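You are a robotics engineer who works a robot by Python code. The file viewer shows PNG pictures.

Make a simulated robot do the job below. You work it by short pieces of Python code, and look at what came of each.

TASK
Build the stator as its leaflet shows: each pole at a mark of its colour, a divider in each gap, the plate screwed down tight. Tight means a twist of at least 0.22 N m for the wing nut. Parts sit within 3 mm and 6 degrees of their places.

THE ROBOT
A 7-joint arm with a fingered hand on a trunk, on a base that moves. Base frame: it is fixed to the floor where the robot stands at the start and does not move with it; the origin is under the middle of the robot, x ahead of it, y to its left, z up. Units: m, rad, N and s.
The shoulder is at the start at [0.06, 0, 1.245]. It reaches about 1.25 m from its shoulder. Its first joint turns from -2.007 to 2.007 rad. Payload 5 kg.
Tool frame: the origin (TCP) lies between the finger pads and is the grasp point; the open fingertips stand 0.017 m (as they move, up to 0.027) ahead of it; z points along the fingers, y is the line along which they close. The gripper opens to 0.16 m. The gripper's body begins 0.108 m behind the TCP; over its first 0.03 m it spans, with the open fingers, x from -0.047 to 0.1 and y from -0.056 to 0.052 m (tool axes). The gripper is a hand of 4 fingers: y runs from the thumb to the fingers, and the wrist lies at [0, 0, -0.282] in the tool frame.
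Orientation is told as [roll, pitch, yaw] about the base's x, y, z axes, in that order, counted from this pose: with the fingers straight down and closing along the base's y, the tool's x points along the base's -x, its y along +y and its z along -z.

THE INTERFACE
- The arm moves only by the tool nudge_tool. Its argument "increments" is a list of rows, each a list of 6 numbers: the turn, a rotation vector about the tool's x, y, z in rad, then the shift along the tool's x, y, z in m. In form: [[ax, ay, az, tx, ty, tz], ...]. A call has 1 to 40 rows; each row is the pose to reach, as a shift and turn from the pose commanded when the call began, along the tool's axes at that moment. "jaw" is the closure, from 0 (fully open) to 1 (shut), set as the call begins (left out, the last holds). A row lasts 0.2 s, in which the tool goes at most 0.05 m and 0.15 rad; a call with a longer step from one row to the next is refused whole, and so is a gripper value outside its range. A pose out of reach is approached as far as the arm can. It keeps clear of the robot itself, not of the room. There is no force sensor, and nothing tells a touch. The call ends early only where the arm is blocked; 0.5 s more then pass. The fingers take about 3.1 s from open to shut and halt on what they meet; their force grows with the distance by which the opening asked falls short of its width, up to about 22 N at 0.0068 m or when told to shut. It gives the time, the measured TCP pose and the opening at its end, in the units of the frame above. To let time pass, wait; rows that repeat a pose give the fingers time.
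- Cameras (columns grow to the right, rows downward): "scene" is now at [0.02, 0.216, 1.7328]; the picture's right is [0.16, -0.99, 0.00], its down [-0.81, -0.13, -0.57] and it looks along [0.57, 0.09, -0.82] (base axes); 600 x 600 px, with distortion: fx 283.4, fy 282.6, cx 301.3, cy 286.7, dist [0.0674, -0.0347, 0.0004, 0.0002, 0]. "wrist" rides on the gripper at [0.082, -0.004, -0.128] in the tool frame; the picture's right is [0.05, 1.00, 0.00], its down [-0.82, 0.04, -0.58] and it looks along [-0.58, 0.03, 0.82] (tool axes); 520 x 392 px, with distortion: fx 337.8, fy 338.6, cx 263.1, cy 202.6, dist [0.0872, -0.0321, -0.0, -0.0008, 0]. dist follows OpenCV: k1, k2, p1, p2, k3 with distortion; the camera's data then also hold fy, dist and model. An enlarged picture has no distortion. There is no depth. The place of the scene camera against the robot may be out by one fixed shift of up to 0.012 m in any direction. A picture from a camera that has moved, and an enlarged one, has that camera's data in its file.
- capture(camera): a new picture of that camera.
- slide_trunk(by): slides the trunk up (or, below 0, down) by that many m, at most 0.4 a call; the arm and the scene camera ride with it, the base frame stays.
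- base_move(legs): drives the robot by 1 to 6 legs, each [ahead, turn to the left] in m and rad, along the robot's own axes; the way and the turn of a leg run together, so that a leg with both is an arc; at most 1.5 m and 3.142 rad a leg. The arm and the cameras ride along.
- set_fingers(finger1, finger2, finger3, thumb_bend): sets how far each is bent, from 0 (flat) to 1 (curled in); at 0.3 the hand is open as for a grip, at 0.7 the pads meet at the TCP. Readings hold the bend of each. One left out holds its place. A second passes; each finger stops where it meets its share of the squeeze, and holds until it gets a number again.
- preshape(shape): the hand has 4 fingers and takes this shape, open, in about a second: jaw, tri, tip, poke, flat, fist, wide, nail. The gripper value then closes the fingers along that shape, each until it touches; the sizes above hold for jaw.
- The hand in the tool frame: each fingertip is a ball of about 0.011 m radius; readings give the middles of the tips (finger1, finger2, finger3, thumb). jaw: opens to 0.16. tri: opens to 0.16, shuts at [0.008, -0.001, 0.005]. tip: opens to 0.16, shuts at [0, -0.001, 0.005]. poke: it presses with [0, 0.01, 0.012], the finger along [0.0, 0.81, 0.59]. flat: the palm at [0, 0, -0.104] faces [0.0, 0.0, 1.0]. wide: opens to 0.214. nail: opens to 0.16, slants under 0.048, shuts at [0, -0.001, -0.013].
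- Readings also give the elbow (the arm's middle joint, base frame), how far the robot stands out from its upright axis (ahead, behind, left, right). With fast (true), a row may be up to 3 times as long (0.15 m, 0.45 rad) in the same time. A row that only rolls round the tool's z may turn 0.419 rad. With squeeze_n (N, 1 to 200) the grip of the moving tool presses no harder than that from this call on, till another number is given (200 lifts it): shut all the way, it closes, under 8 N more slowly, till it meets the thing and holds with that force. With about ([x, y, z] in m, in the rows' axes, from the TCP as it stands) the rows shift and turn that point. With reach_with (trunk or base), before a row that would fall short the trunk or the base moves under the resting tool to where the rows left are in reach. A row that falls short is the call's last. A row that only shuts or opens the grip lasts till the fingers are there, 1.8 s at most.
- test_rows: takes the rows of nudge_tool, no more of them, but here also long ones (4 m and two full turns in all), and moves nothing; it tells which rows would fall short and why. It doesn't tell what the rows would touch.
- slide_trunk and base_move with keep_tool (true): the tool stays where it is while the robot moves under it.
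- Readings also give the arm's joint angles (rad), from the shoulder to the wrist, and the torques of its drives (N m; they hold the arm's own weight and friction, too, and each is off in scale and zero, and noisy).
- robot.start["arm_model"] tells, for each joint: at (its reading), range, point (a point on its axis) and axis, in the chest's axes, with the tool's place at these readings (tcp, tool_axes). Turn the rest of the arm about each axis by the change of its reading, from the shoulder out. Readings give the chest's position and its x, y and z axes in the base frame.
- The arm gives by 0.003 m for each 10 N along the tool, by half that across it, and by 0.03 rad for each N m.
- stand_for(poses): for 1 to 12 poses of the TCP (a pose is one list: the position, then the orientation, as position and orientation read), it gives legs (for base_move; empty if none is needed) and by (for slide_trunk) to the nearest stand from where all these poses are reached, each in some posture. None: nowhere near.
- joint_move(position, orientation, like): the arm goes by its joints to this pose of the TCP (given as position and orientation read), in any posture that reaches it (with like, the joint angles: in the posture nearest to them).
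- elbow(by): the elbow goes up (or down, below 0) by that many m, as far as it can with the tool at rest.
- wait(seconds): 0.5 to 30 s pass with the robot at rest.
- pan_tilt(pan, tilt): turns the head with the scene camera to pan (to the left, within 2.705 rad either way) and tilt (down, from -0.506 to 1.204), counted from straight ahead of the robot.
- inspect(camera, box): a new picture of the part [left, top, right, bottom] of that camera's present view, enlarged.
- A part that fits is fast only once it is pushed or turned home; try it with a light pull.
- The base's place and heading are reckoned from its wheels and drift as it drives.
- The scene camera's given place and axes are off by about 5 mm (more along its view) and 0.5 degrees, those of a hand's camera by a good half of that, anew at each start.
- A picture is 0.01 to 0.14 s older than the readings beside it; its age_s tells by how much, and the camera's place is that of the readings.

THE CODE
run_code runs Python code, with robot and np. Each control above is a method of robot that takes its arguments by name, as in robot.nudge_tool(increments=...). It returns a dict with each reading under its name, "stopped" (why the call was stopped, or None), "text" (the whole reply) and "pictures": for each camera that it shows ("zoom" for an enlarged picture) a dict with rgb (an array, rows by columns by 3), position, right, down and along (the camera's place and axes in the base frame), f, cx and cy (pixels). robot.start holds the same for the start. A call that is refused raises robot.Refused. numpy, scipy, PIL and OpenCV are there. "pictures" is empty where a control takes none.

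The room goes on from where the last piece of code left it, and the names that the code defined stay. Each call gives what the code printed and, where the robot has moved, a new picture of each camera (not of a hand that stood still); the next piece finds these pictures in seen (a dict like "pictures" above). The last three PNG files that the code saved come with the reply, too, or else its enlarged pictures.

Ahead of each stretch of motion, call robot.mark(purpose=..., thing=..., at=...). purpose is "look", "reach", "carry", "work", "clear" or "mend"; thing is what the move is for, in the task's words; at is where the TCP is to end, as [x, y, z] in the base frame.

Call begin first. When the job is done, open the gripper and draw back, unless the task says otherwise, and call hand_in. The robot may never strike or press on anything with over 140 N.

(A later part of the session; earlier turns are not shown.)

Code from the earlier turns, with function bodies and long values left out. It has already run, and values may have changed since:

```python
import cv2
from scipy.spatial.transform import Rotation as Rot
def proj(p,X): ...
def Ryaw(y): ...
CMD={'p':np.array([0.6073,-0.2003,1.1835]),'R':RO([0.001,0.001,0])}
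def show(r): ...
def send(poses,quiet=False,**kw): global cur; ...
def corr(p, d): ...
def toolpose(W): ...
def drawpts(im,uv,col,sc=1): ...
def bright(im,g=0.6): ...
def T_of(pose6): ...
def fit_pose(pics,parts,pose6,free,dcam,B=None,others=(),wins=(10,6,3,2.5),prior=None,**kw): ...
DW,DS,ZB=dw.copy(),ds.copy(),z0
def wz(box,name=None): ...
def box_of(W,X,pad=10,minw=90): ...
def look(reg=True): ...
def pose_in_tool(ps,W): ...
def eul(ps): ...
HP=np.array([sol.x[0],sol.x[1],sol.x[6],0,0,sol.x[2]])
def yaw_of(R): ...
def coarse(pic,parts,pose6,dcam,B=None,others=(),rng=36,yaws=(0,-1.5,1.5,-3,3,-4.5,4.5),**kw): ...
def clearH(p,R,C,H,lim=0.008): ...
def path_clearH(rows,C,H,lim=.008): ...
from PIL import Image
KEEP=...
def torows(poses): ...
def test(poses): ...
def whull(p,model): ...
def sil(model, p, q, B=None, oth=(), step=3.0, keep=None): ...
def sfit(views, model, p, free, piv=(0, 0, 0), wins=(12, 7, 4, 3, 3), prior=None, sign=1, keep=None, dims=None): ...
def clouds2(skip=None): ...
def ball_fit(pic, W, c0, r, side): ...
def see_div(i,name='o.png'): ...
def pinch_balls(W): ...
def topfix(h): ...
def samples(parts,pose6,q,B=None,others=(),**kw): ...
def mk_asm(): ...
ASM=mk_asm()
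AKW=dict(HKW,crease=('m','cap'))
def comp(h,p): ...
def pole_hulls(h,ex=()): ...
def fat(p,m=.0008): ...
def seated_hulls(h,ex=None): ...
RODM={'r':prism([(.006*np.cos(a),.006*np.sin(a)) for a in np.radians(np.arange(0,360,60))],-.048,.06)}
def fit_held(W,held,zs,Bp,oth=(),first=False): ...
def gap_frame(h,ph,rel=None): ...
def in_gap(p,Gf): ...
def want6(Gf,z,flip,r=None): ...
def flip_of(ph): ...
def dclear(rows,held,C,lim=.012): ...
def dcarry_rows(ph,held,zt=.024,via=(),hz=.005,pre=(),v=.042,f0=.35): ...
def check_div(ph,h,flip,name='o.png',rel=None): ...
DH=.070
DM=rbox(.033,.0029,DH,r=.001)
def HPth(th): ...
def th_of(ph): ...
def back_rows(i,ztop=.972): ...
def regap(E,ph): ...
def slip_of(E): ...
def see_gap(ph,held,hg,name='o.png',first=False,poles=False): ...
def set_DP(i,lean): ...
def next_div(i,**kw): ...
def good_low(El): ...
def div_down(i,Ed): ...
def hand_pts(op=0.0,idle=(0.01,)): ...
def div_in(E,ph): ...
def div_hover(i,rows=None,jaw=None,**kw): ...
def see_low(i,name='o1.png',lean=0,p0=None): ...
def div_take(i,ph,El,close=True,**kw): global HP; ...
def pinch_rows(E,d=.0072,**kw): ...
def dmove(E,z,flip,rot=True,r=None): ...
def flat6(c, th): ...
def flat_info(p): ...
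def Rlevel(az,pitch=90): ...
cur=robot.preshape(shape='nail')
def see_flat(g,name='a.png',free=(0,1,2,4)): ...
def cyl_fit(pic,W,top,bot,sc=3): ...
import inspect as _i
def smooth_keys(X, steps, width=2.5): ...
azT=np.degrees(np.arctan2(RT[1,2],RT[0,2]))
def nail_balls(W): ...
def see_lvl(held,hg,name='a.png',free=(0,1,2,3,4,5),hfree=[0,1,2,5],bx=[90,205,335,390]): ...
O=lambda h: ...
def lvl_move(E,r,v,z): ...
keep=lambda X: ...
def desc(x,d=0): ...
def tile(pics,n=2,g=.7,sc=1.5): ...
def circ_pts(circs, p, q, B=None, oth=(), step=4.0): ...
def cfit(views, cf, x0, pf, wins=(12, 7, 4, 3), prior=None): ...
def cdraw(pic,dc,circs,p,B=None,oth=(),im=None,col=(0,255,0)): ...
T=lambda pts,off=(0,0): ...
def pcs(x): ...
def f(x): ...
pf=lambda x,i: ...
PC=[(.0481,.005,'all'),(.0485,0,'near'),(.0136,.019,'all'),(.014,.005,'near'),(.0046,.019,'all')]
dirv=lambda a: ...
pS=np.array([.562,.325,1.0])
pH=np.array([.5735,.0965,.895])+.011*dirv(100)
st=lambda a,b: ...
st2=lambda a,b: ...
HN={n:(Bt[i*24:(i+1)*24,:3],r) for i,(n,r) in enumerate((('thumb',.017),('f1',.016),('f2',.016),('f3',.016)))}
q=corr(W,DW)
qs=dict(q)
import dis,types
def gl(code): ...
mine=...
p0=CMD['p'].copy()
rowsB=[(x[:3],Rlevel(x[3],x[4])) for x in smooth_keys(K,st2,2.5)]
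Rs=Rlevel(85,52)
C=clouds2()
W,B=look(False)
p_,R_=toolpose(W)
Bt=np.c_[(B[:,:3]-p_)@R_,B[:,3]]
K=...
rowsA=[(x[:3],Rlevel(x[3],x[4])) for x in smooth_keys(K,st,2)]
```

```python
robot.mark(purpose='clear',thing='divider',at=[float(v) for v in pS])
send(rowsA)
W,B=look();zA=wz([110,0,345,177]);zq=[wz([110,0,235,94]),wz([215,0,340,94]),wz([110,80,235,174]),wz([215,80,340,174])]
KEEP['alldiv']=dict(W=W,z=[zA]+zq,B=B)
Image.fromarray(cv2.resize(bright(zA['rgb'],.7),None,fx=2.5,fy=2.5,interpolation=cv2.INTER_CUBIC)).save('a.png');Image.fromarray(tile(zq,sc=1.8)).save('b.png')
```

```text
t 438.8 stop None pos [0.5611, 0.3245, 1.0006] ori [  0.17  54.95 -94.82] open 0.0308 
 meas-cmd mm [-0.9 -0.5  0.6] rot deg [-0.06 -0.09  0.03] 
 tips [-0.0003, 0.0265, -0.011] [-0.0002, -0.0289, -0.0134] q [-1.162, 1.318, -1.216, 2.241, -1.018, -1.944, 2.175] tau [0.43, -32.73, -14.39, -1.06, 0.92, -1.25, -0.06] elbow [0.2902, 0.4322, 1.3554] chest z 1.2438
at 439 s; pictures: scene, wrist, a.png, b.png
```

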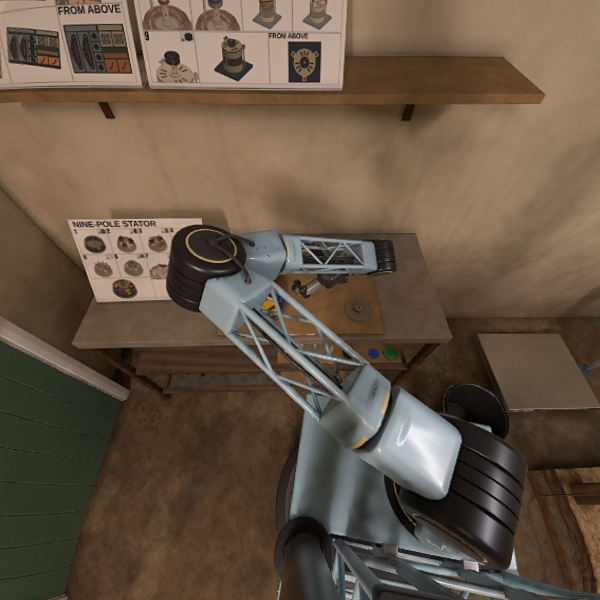

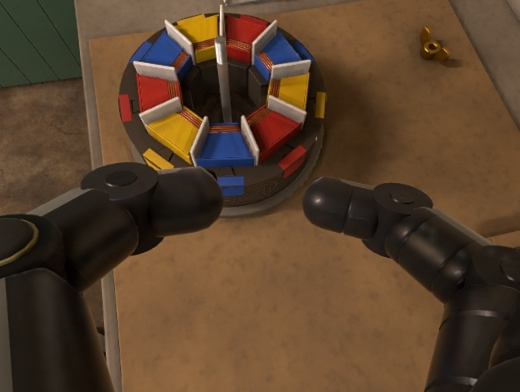

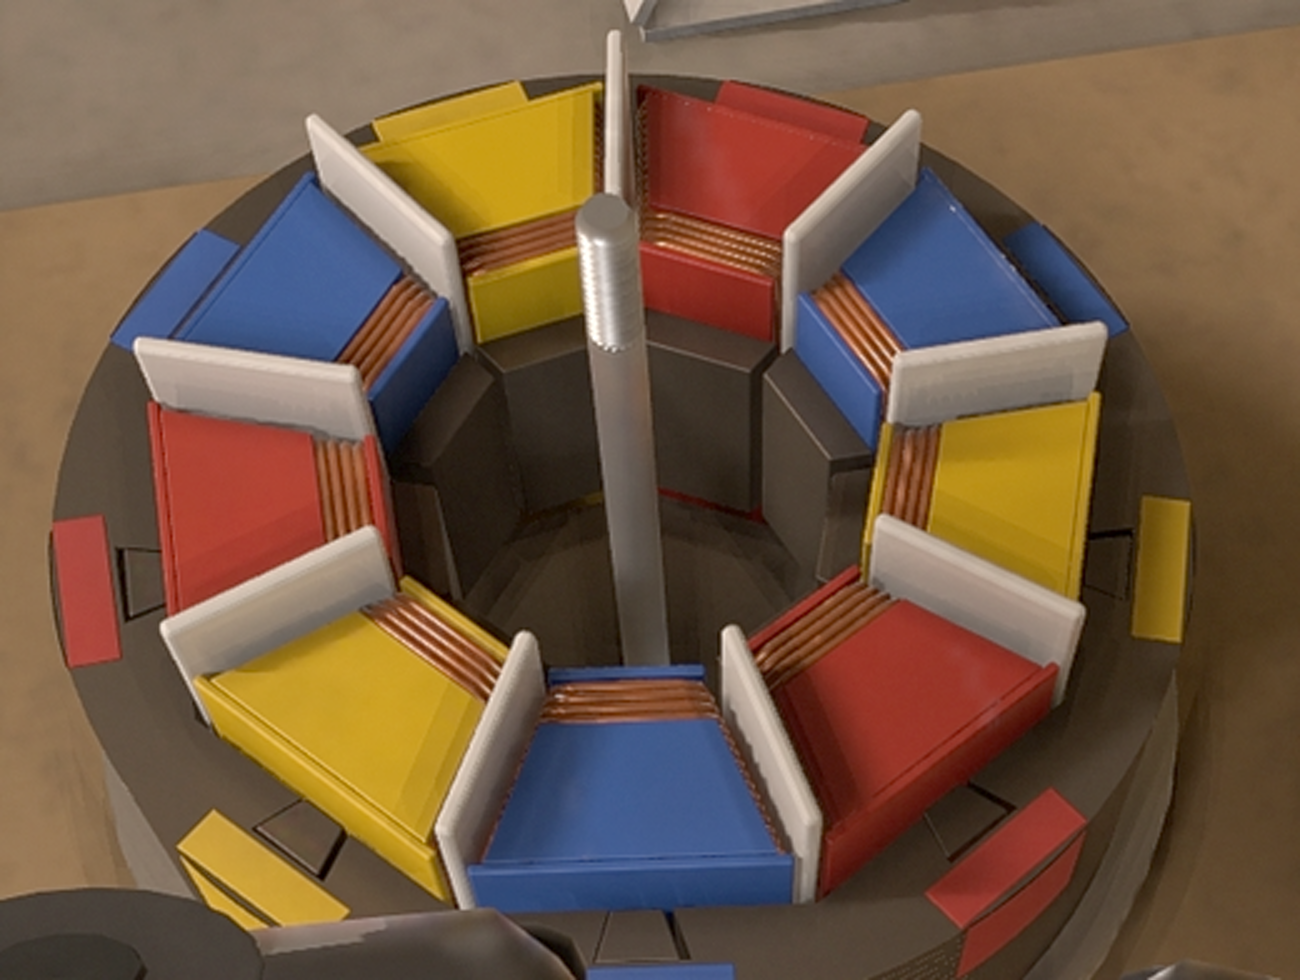

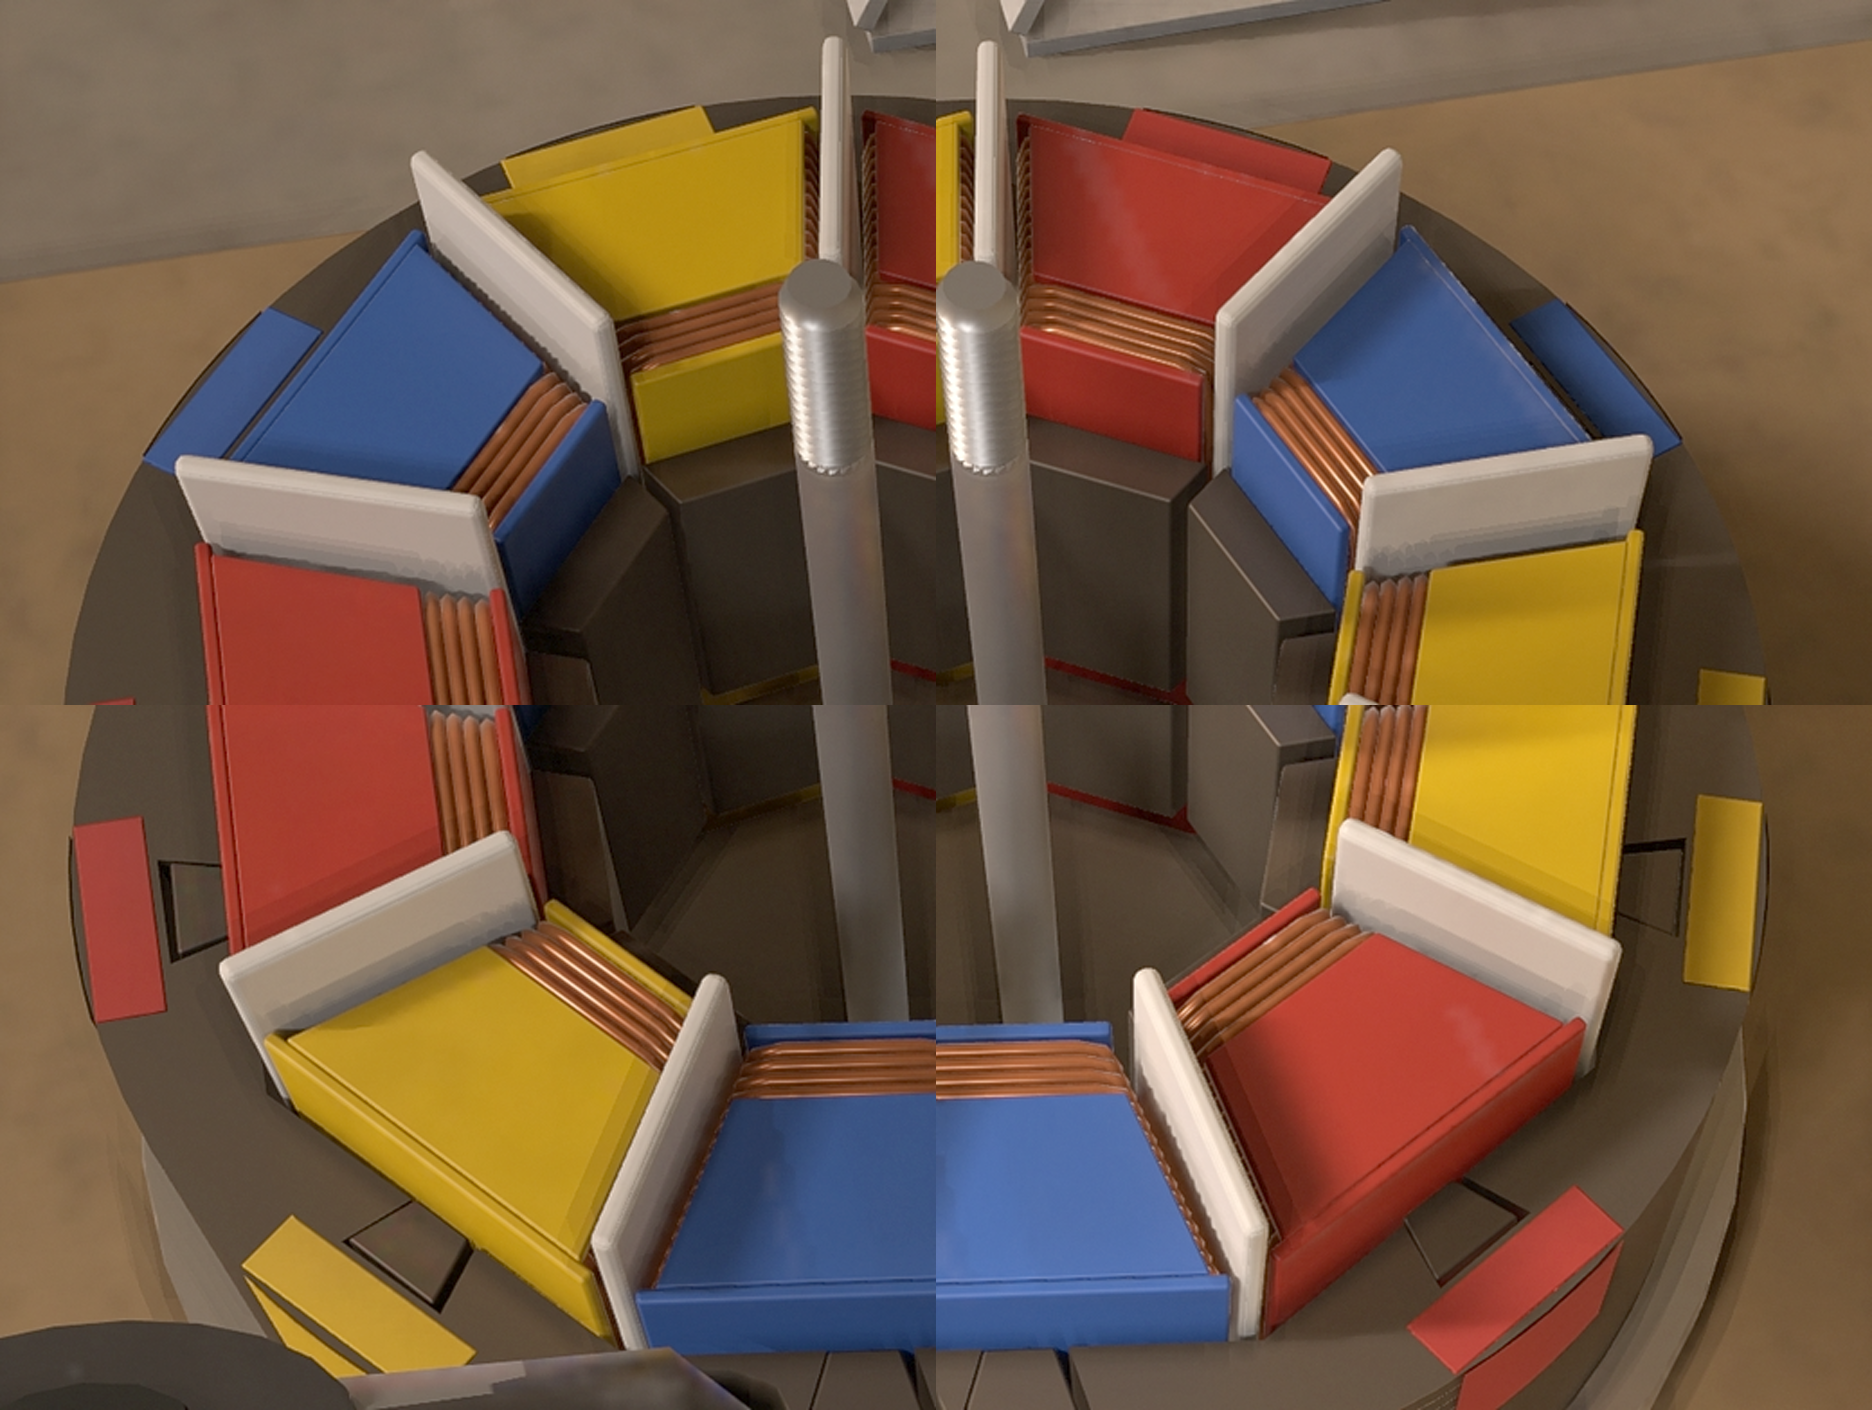

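```python
KEEP['alldiv']['nut']=wz([393,17,473,77]);KEEP['alldiv']['rod']=wz([180,25,260,85])
OA=lambda h:seated_hulls(h)+whull(h,RODM)+pole_hulls(h)
g0=coarse(zA,ASM,HP,DW,B,OA(HP),rng=20,yaws=(0,-1,1),**AKW)
hA,i1=fit_pose([zA]+zq,ASM,g0,[0,1,2,3,4,5],DW,B,OA(g0),wins=(8,5,3,2),**AKW);print(hA[:3],eul(hA),i1)
im=cv2.resize(bright(zA['rgb'],.7),None,fx=2,fy=2,interpolation=cv2.INTER_CUBIC);kp=lambda X:X[:,2]>DH-.010
for ph_ in range(10,360,40):
    Gf=gap_frame(hA,ph_);oth=pole_hulls(hA)+whull(hA,RODM);g_=want6(Gf,-.0598,0)
    p,info=sfit([(z,DW,B,oth) for z in [zA]+zq],DM,g_,(0,1,2,3,4,5),piv=(0,0,DH),wins=(8,5,3,3),keep=kp,prior=[.003,.001,.0005,.01,.03,.03]);P=in_gap(p,Gf)
    print(ph_,'top',np.round(P[2],1),'bottom',np.round((P[0]+P[1])/2,1),'rot',np.round(np.degrees(Rot.from_matrix(T_of(g_)[0].T@T_of(p)[0]).as_rotvec()),1),info['n'],info['med'],info['inl'])
    drawpts(im,sil(DM,p,corr(zA,DW),B,oth,keep=kp)[2],(0,255,0),2)
zr=KEEP['alldiv']['rod'];im2=cdraw(zr,DW,[(.0028,.0578,'all'),(.004,.0566,'all'),(.004,.040,'near'),(.004,.02,'all')],hA)
Image.fromarray(im).save('a.png');Image.fromarray(im2).save('b.png');Image.fromarray(tile([KEEP['alldiv']['nut']],n=1,sc=2)).save('c.png')
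```

```text
[0.5393 0.4573 0.8911] [ 0.03  0.29 29.89] {'n': 402, 'med': 0.18, 'inl': 1.0, 'sd': array([0.02, 0.04, 0.06, 0.6 , 0.76, 0.58])}
10 top [57.4 -0.1 10.5] bottom [ 58.    0.  -59.5] rot [ 0.1 -0.5 -0.2] 119 0.14 0.99
50 top [56.7 -0.1 10.2] bottom [ 56.4  -0.2 -59.8] rot [-0.1  0.3 -0.4] 108 0.17 1.0
90 top [56.7  0.  10.2] bottom [ 56.5   0.2 -59.8] rot [ 0.1  0.2 -1.2] 98 0.13 0.96
130 top [56.4  0.1 10.2] bottom [ 56.2   0.1 -59.8] rot [0.  0.1 1.4] 101 0.12 0.98
170 top [55.2  0.4 10.3] bottom [ 56.3   0.3 -59.7] rot [-0.1 -0.9  0.7] 119 0.18 0.97
210 top [57.2  1.5 12. ] bottom [ 57.6   1.5 -58. ] rot [ 0.  -0.4  0.6] 128 0.14 0.98
250 top [57.2  0.7 10.2] bottom [ 56.1   0.6 -59.8] rot [-0.1  0.9  0.1] 111 0.14 1.0
290 top [57.   0.5 10.2] bottom [ 56.3   0.4 -59.8] rot [-0.1  0.6 -0.7] 113 0.11 1.0
330 top [58.1 -0.5 11.3] bottom [ 57.8  -0.6 -58.7] rot [-0.   0.3  0.8] 128 0.1 0.99
at 439 s; pictures: a.png, b.png, c.png
```

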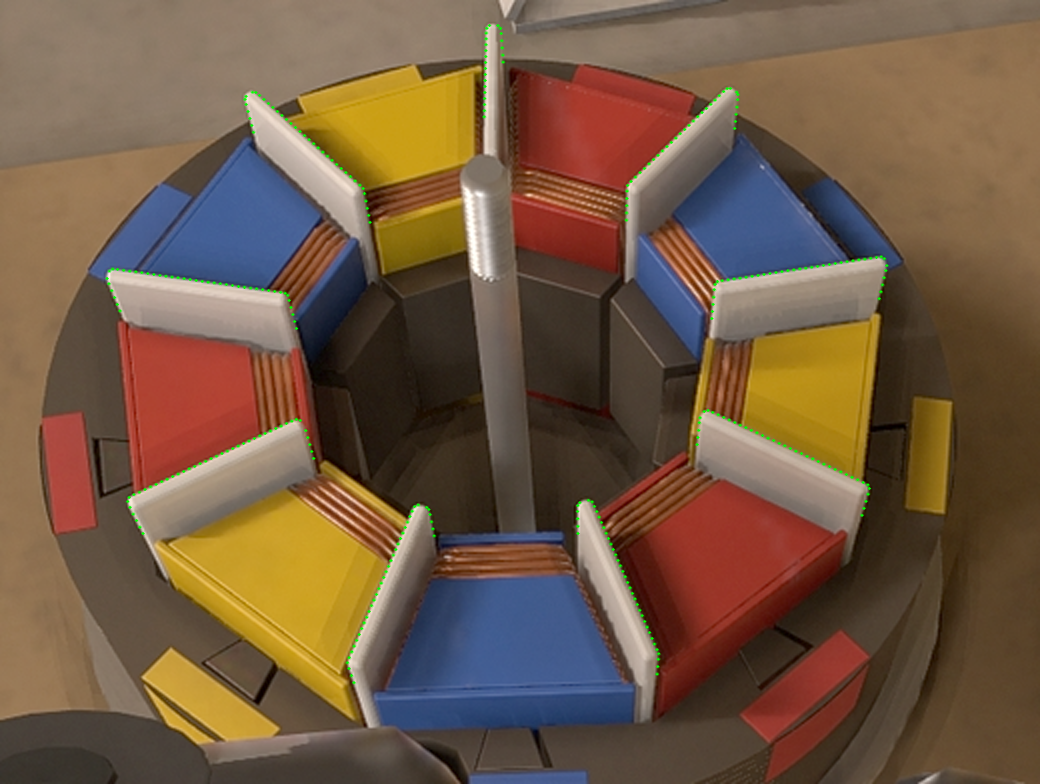

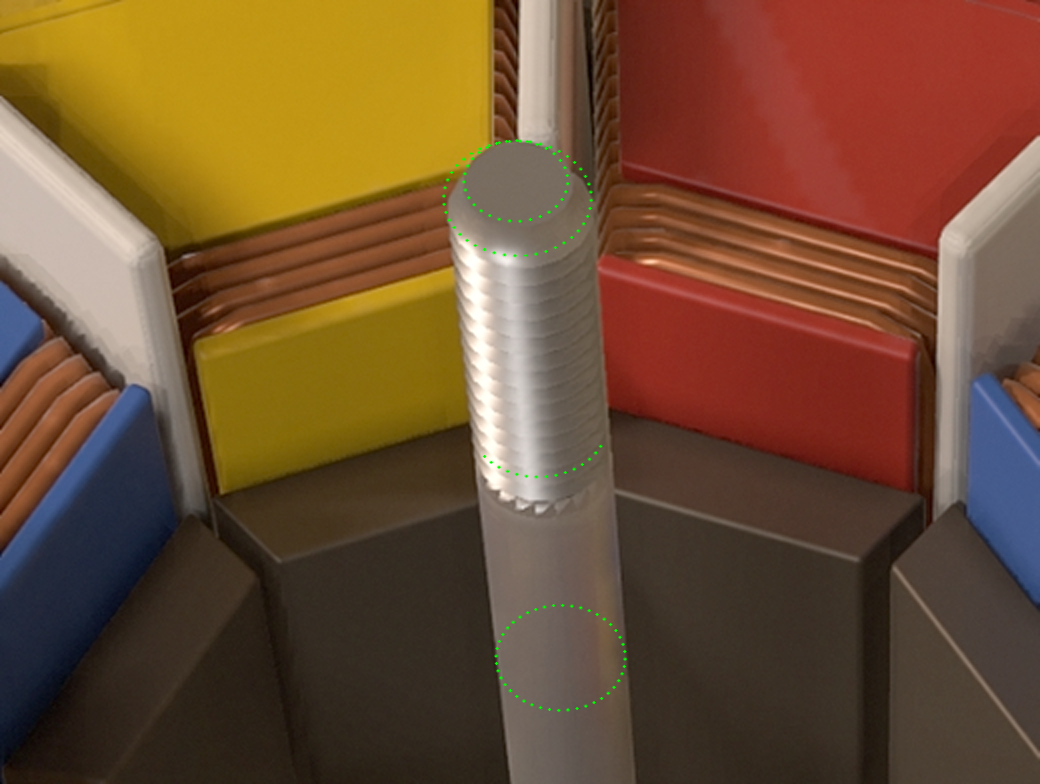

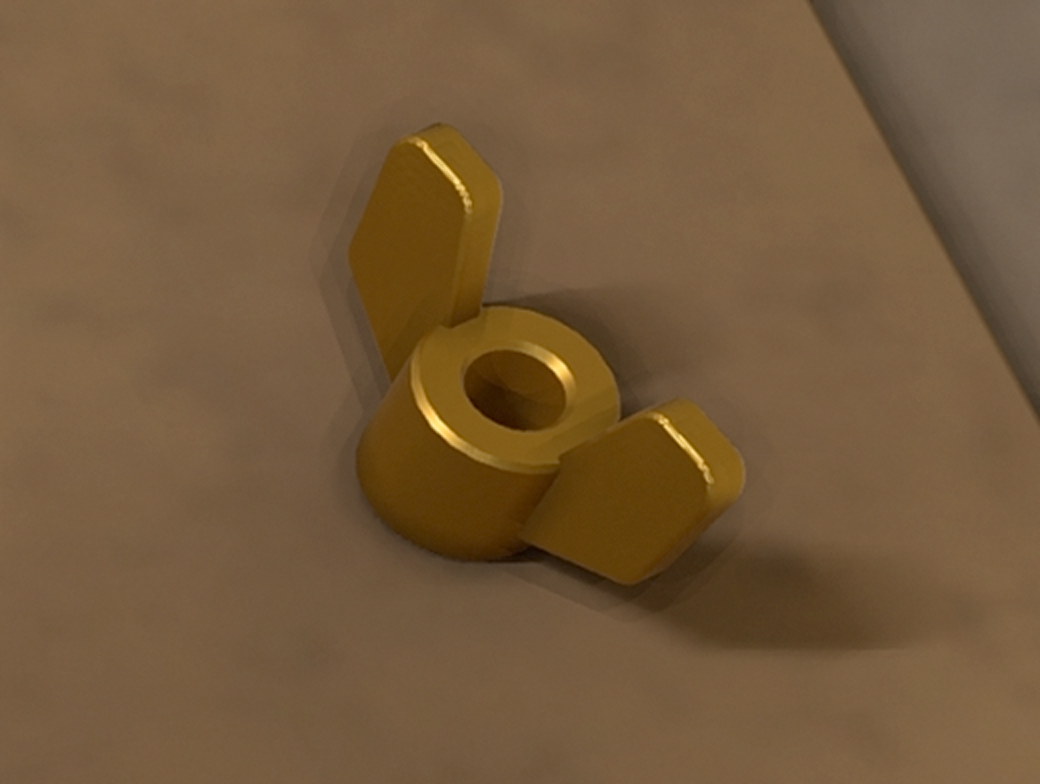

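```python
pH=np.array([.5735,.0965,.897])+.011*dirv(100)
K=[[*pS,85,55],[.568,.19,.965,97,16],[*pH,100,0]]
rowsB=[(x[:3],Rlevel(x[3],x[4])) for x in smooth_keys(K,st2,2.5)];tt=test(rowsB);print(tt)
assert 'every row' in tt
robot.mark(purpose='reach',thing='plate',at=[float(v) for v in pH])
send(rowsB);cur=robot.preshape(shape='jaw');print(cur['fingertips'])
W,B=look();PL=np.r_[.5735,.0965,ZB,0,0,0]
def ring_box(W,p,r,z0,z1,pad=8):
    R,t=T_of(p);a=np.arange(0,6.28,.3);return box_of(W,np.vstack([np.c_[r*np.cos(a),r*np.sin(a),z+0*a]@R.T+t for z in(z0,z1)]),pad=pad)
zp=wz(ring_box(W,PL,.05,0,.005));zh=wz(ring_box(W,PL,.018,.005,.019))
Image.fromarray(tile([cdraw(z,DW,PC,PL,B) for z in(zp,zh)],sc=1.8)).save('a.png')
```

```text
every row is in reach
t 441.6 stop None pos [0.5723, 0.1065, 0.8978] ori [  0.23  -0.11 -80.33] open 0.0308 
 meas-cmd mm [ 0.7 -0.8  0.8] rot deg [-0.07 -0.25 -0.33] 
 tips [-0.0003, 0.0265, -0.011] [-0.0002, -0.0289, -0.0134] q [-1.213, 1.515, -1.389, 2.169, -1.513, -1.388, 2.016] tau [0.26, -32.01, -15.23, 0.4, 0.04, 0.06, 0.04] elbow [0.2732, 0.4528, 1.2637] chest z 1.2448
[[0.0296, 0.0915, 0.0055], [-0.0002, 0.0846, 0.0077], [-0.0295, 0.0888, 0.01], [-0.0001, -0.091, 0.0044]]
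at 443 s; pictures: scene, wrist, a.png
```

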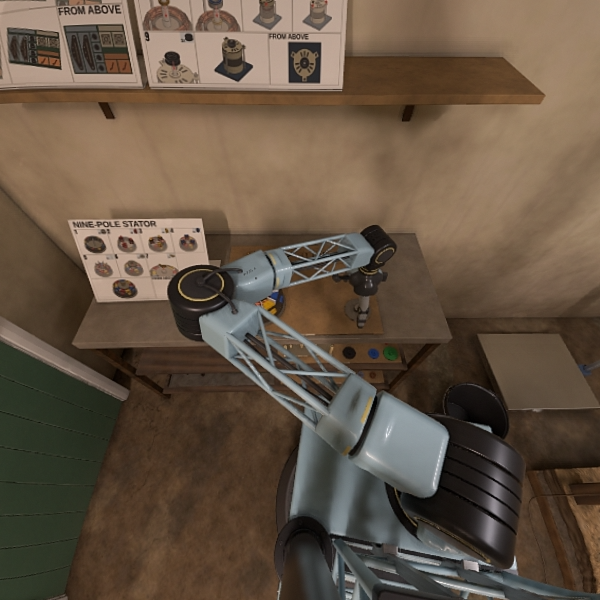

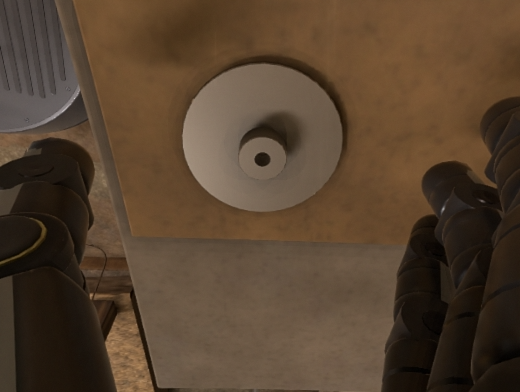

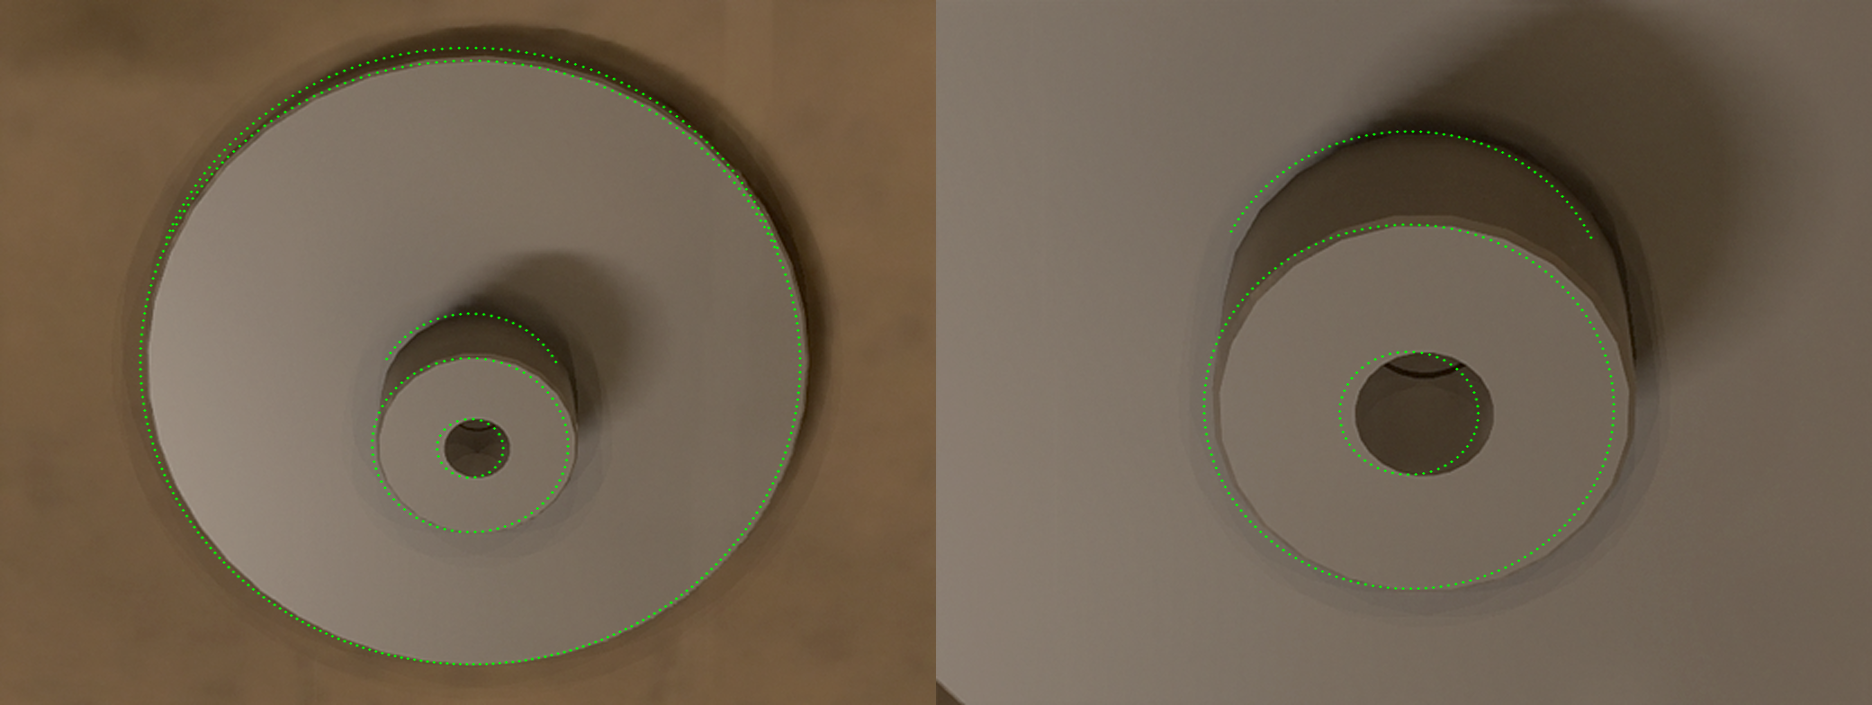

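```python
def see_plate(g,free=(0,1,2),name='a.png',wins=(12,7,4,3),oth=(),circs=None,Bx=None):
    W,B=look(False);zp=wz(ring_box(W,g,.05,0,.005));zh=wz(ring_box(W,g,.018,.005,.019));cs=circs or [PC[0],PC[2],PC[4]];Rg,tg=T_of(g);free=list(free)
    if Bx is not None: B=Bx(W)
    def pf(x,i=0):
        d=np.zeros(6);d[free]=x;G=Rot.from_rotvec(d[3:]).as_matrix();pv=Rg@[0,0,.016];return np.r_[tg+d[:3]+pv-G@pv,Rot.from_matrix(G@Rg).as_rotvec()]
    x,inf=cfit([(zp,DW,B,oth)],lambda x,i:cs,np.zeros(len(free)),pf,wins=wins);x,inf=cfit([(zp,DW,B,oth),(zh,DW,B,oth)],lambda x,i:cs,x,pf,wins=(4,3,2.5));p=pf(x)
    hd=pose_in_tool(p,W);R,t=T_of(hd);ax=T_of(p)[0][:,2]
    print('plate',np.round(p[:3],4),'tilt deg',np.round(np.degrees(ax[:2]),2),inf,'\n in tool: top face centre',np.round((t+R@[0,0,.005])*1000,1),'axis',np.round(np.degrees(R[:2,2]),2))
    Image.fromarray(tile([cdraw(z,DW,cs,p,B,oth) for z in(zp,zh)],sc=1.8)).save(name);return dict(W=W,B=B,p=p,held=hd,z=(zp,zh))
P1=see_plate(PL,free=(0,1,2,3,4));P1=see_plate(PL)
print(cur['text'])
```

```text
plate [0.5745 0.0966 0.8333] tilt deg [ 0.02 -0.02] {'n': 515, 'med': 0.16, 'inl': 1.0, 'sd': array([0.02, 0.04, 0.08, 1.15, 1.12])} 
 in tool: top face centre [-10.7  -1.3  59.2] axis [-0.18  0.26]
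plate [0.5745 0.0966 0.8332] tilt deg [0. 0.] {'n': 526, 'med': 0.16, 'inl': 1.0, 'sd': array([0.01, 0.04, 0.07])} 
 in tool: top face centre [-10.7  -1.3  59.2] axis [-0.16  0.24]
time_s: 442.5
position: [0.5723, 0.1067, 0.898]
orientation: [0.004, -0.002, -1.402]
opening: 0.1597
shape: jaw
bend: [0.28, 0.32, 0.29, 0.31]
fingertips: [[0.0296, 0.0915, 0.0055], [-0.0002, 0.0846, 0.0077], [-0.0295, 0.0888, 0.01], [-0.0001, -0.091, 0.0044]]
joint angles: [-1.213, 1.515, -1.389, 2.169, -1.513, -1.388, 2.016]
joint torques: [0.46, -33.12, -15.36, 0.2, -0.09, 0.06, 0.1]
elbow: [0.2743, 0.4486, 1.2656]
trunk travel left (down, up): [-0.6, 0.39]
robot x, y, heading: [-0.0028, -0.0019, -0.003]
stands out: [0.68, 0.31, 0.539, 0.35]
chest position: [0.0011, 0.0005, 1.2448]
chest axes: [[1.0, 0.0, -0.0001], [0.0, 1.0, -0.0003], [0.0001, 0.0003, 1.0]]
head pan, tilt: [0.159, 0.96]
at 443 s; pictures: a.png
```

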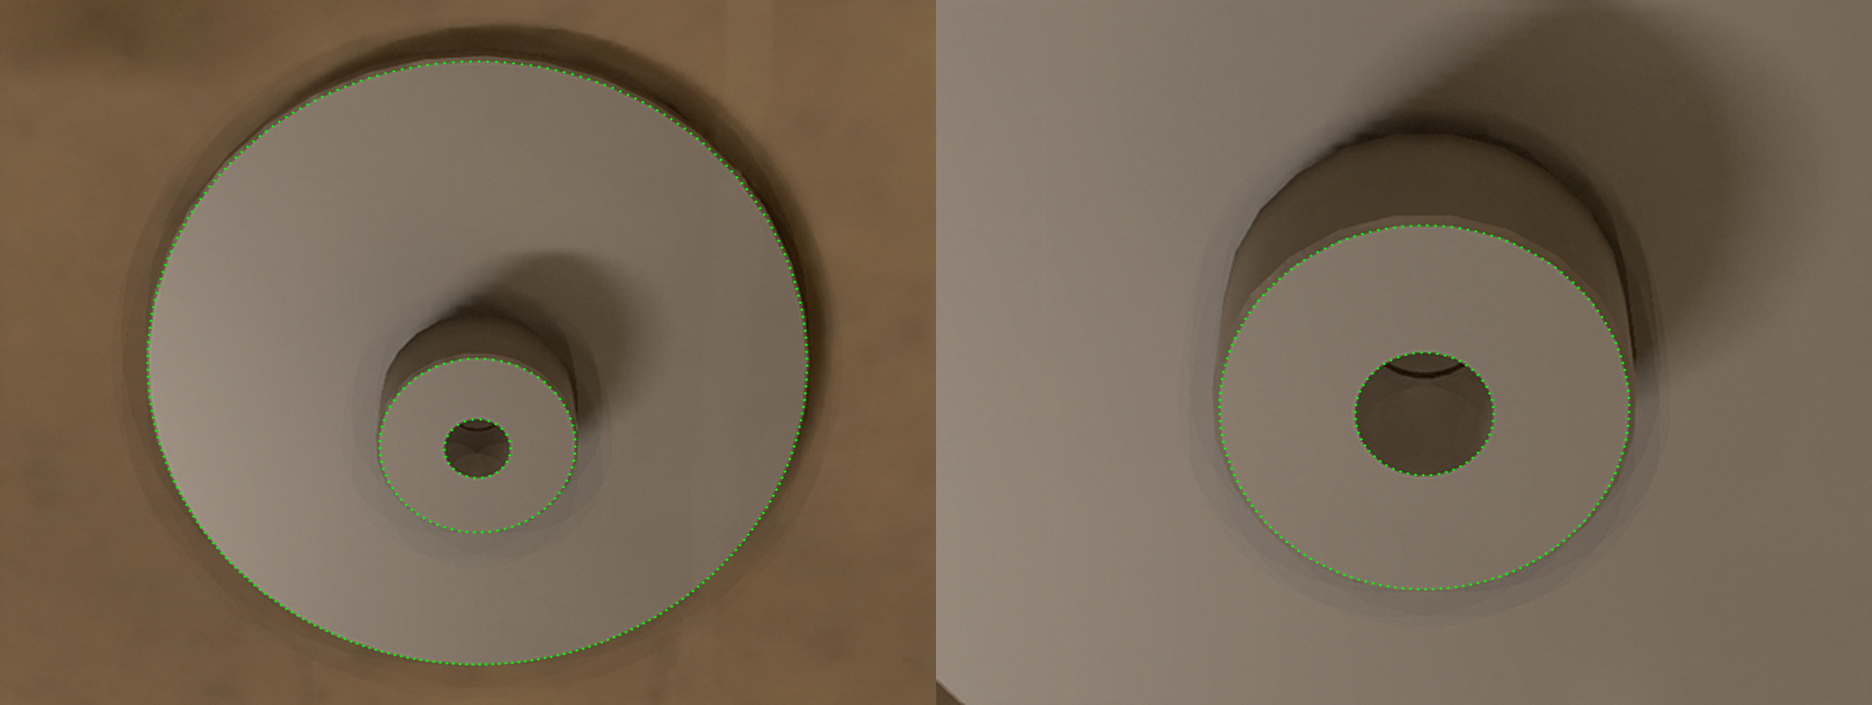

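```python
Rp=CMD['R'].copy();p0=CMD['p'].copy()
hd=P1['held'];Rh_,th_=T_of(hd);ctr=th_+Rh_@[0,0,.005];p_,R_=toolpose(P1['W'])
d=R_@(ctr-np.array([-.011,-.0008,.0178]));print(d*1000);pG=p0+d
pHo=np.r_[HP[:2],.985]+.011*dirv(100)
tt=test([(pG,Rp),(pG+[0,0,.1],Rp),(pHo,Rp),(pHo-[0,0,.05],Rp),(pHo,Rp),(np.array([.77,.547,.92]),Rlevel(200,0)),(np.array([.77,.547,.85]),Rlevel(200,0)),(np.array([.77,.547,.99]),Rlevel(200,0)),(pHo,Rlevel(300,0))]);print(tt)
robot.mark(purpose='reach',thing='plate',at=[float(v) for v in pG])
fz=[.06,.13,.2,.27,.34,.41,.48,.55,.61,.66,.7,.74,.82,.92,1]
send([(p0+d*[min(1,f_*3),min(1,f_*3),f_],Rp) for f_ in fz],jaw=.77);print(cur['fingertips'])
P2=see_plate(P1['p'])
```

```text
[ -0.3209   0.1421 -41.4484]
every row is in reach
t 445.9 stop None pos [0.5698, 0.1067, 0.8564] ori [  0.11  -0.11 -80.33] open 0.0375 
 meas-cmd mm [-1.5 -0.8  0.8] rot deg [-0.09 -0.13 -0.33] 
 tips [-0.0002, 0.0287, 0.0059] [0.0003, -0.0303, 0.004] q [-1.206, 1.559, -1.326, 2.155, -1.443, -1.358, 2.011] tau [0.74, -31.71, -13.81, 1.1, 0.13, 0.16, 0.07] elbow [0.2774, 0.4514, 1.238] chest z 1.2432
[[0.0296, 0.0293, 0.007], [-0.0002, 0.0287, 0.0059], [-0.0301, 0.0292, 0.0053], [0.0003, -0.0303, 0.004]]
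plate [0.5737 0.0966 0.8342] tilt deg [0. 0.] {'n': 415, 'med': 0.15, 'inl': 1.0, 'sd': array([0.02, 0.05, 0.08])} 
 in tool: top face centre [-11.    0.6  16.8] axis [-0.15  0.17]
at 446 s; pictures: scene, wrist, a.png
```

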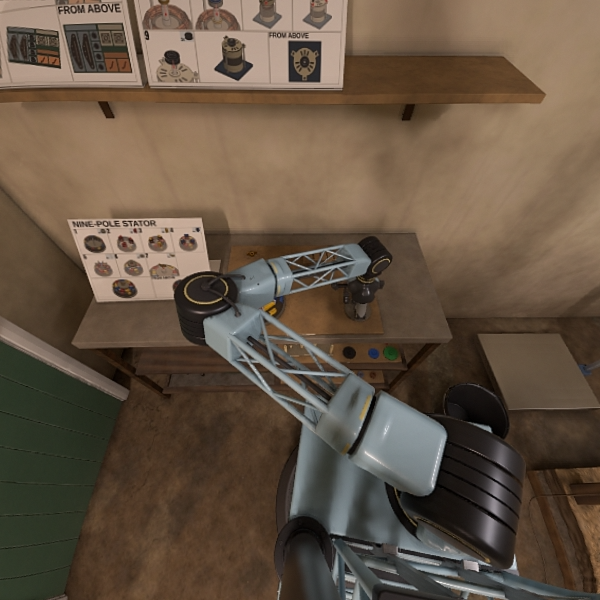

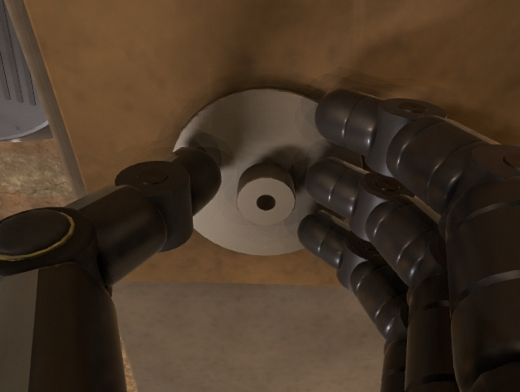

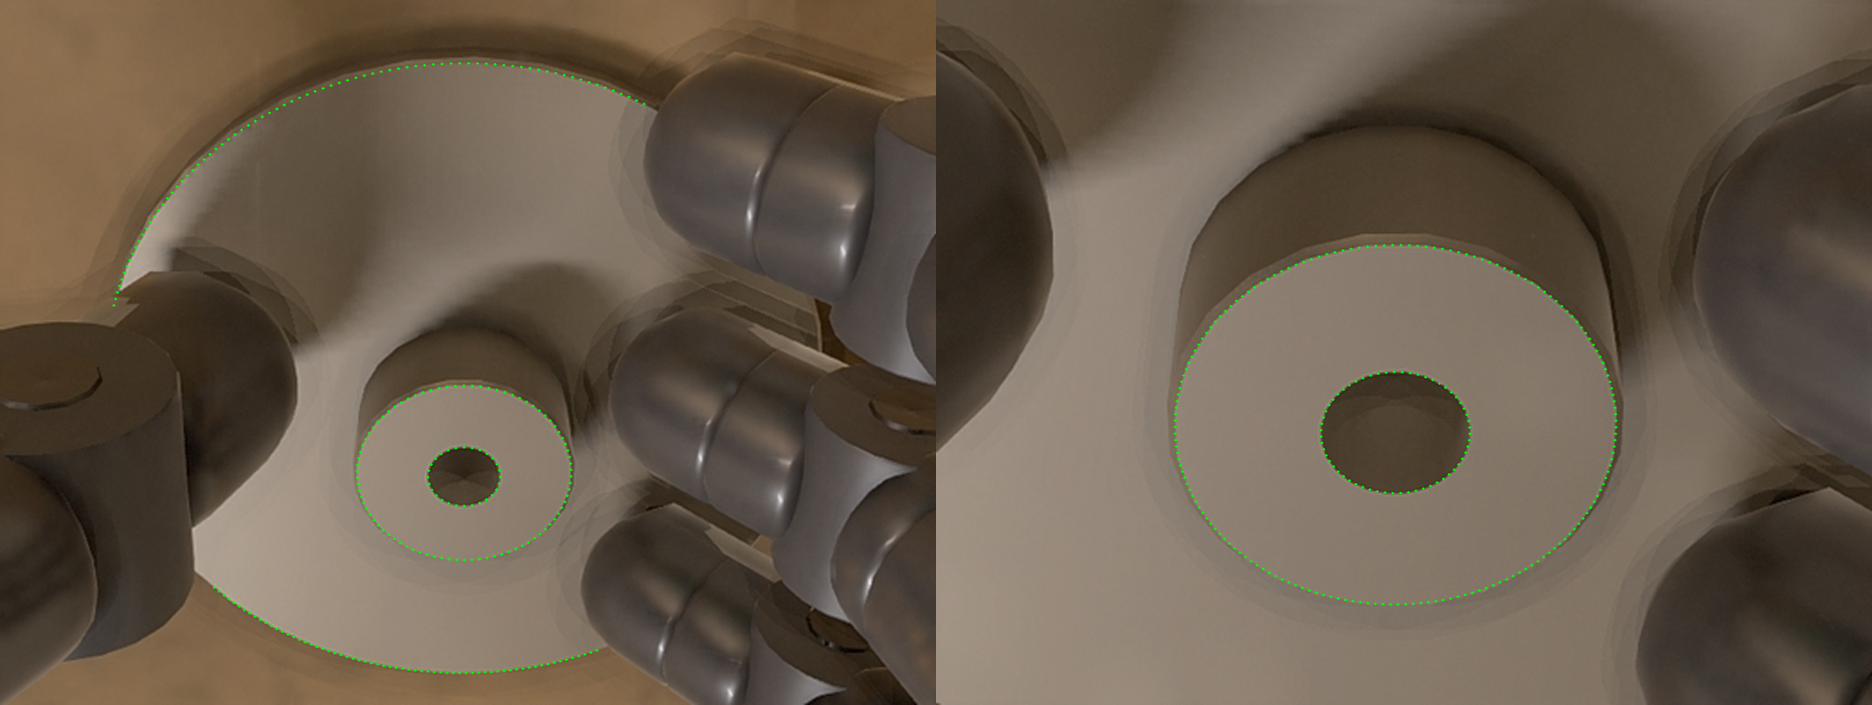

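```python
send([(CMD['p'].copy(),CMD['R'].copy())],jaw=1.0,squeeze_n=16);print(cur['fingertips'],cur['bend'])
P3=see_plate(P2['p'],free=(0,1,2,3,4))
```

```text
t 446.7 stop None pos [0.5696, 0.1066, 0.8565] ori [ -0.17  -0.17 -80.27] open 0.0256 
 meas-cmd mm [-1.7 -0.9  0.9] rot deg [-0.2   0.14 -0.27] 
 tips [0.0003, 0.0221, 0.0056] [0.0002, -0.0266, 0.0037] q [-1.204, 1.557, -1.326, 2.154, -1.449, -1.358, 2.014] tau [-0.15, -32.57, -13.83, 0.02, 0.33, 0.24, 0.12] elbow [0.2801, 0.4494, 1.2393] chest z 1.2431
[[0.0301, 0.0216, 0.0061], [0.0003, 0.0221, 0.0056], [-0.0305, 0.0219, 0.006], [0.0002, -0.0266, 0.0037]] [0.64, 0.64, 0.64, 0.63]
plate [0.5736 0.0973 0.8344] tilt deg [0.05 0.05] {'n': 374, 'med': 0.15, 'inl': 1.0, 'sd': array([0.02, 0.06, 0.09, 1.07, 2.  ])} 
 in tool: top face centre [-11.    0.8  16.8] axis [-0.09 -0.01]
at 447 s; pictures: scene, wrist, a.png
```

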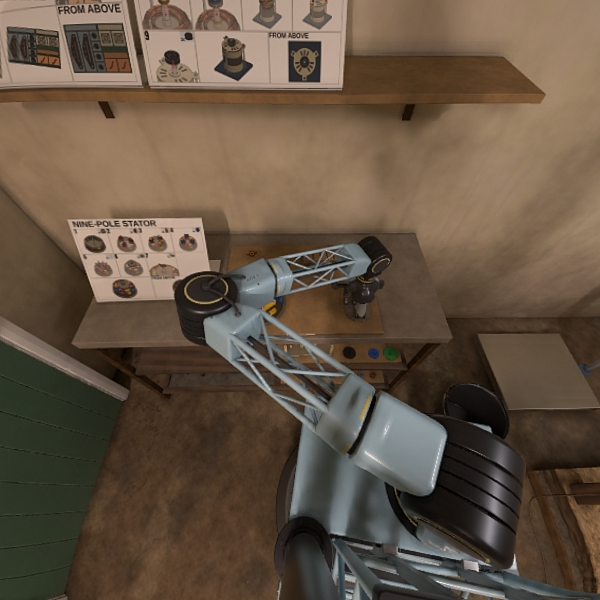

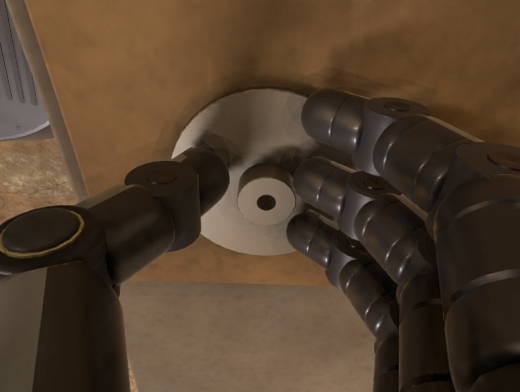

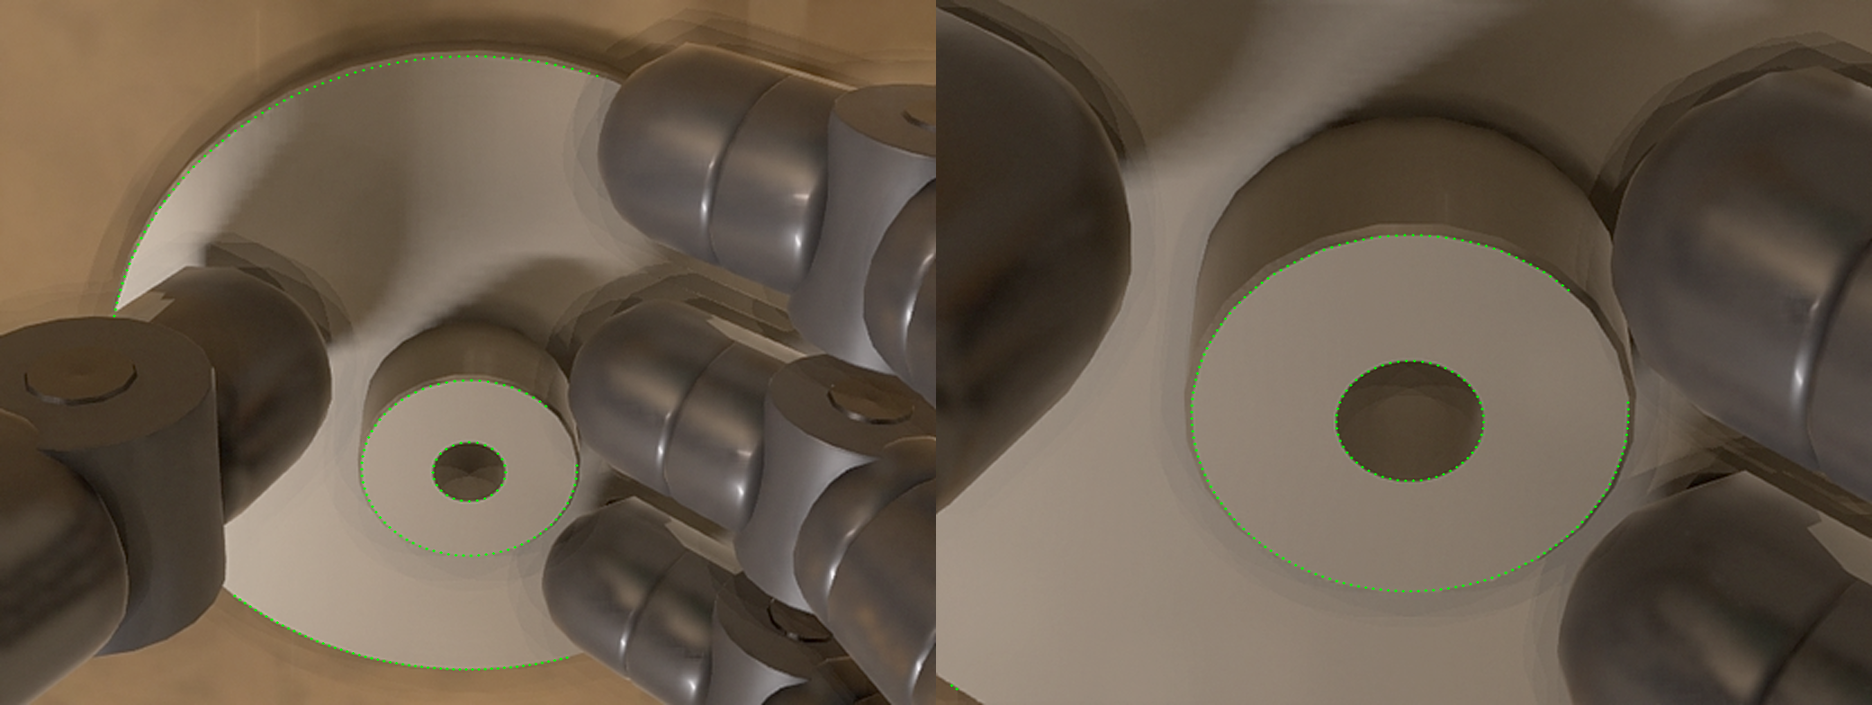

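```python
cur=robot.wait(seconds=0.6);print(cur['fingertips'],cur['bend'],cur['opening'],cur['joint torques'])
P3=see_plate(P3['p'],free=(0,1,2,3,4))
```

```text
[[0.0306, 0.0132, 0.0059], [0.0003, 0.0221, 0.0056], [-0.0301, 0.0151, 0.0074], [0.0001, -0.0212, 0.0042]] [0.69, 0.64, 0.68, 0.66] 0.0126 [-0.22, -31.27, -13.97, 1.47, 0.28, 0.2, 0.16]
plate [0.5734 0.0982 0.8358] tilt deg [ 0.06 -0.37] {'n': 307, 'med': 0.22, 'inl': 0.96, 'sd': array([0.04, 0.11, 0.17, 1.51, 3.21])} 
 in tool: top face centre [-10.    0.5  15.8] axis [-0.51 -0.01]
at 447 s; pictures: scene, wrist, a.png
```

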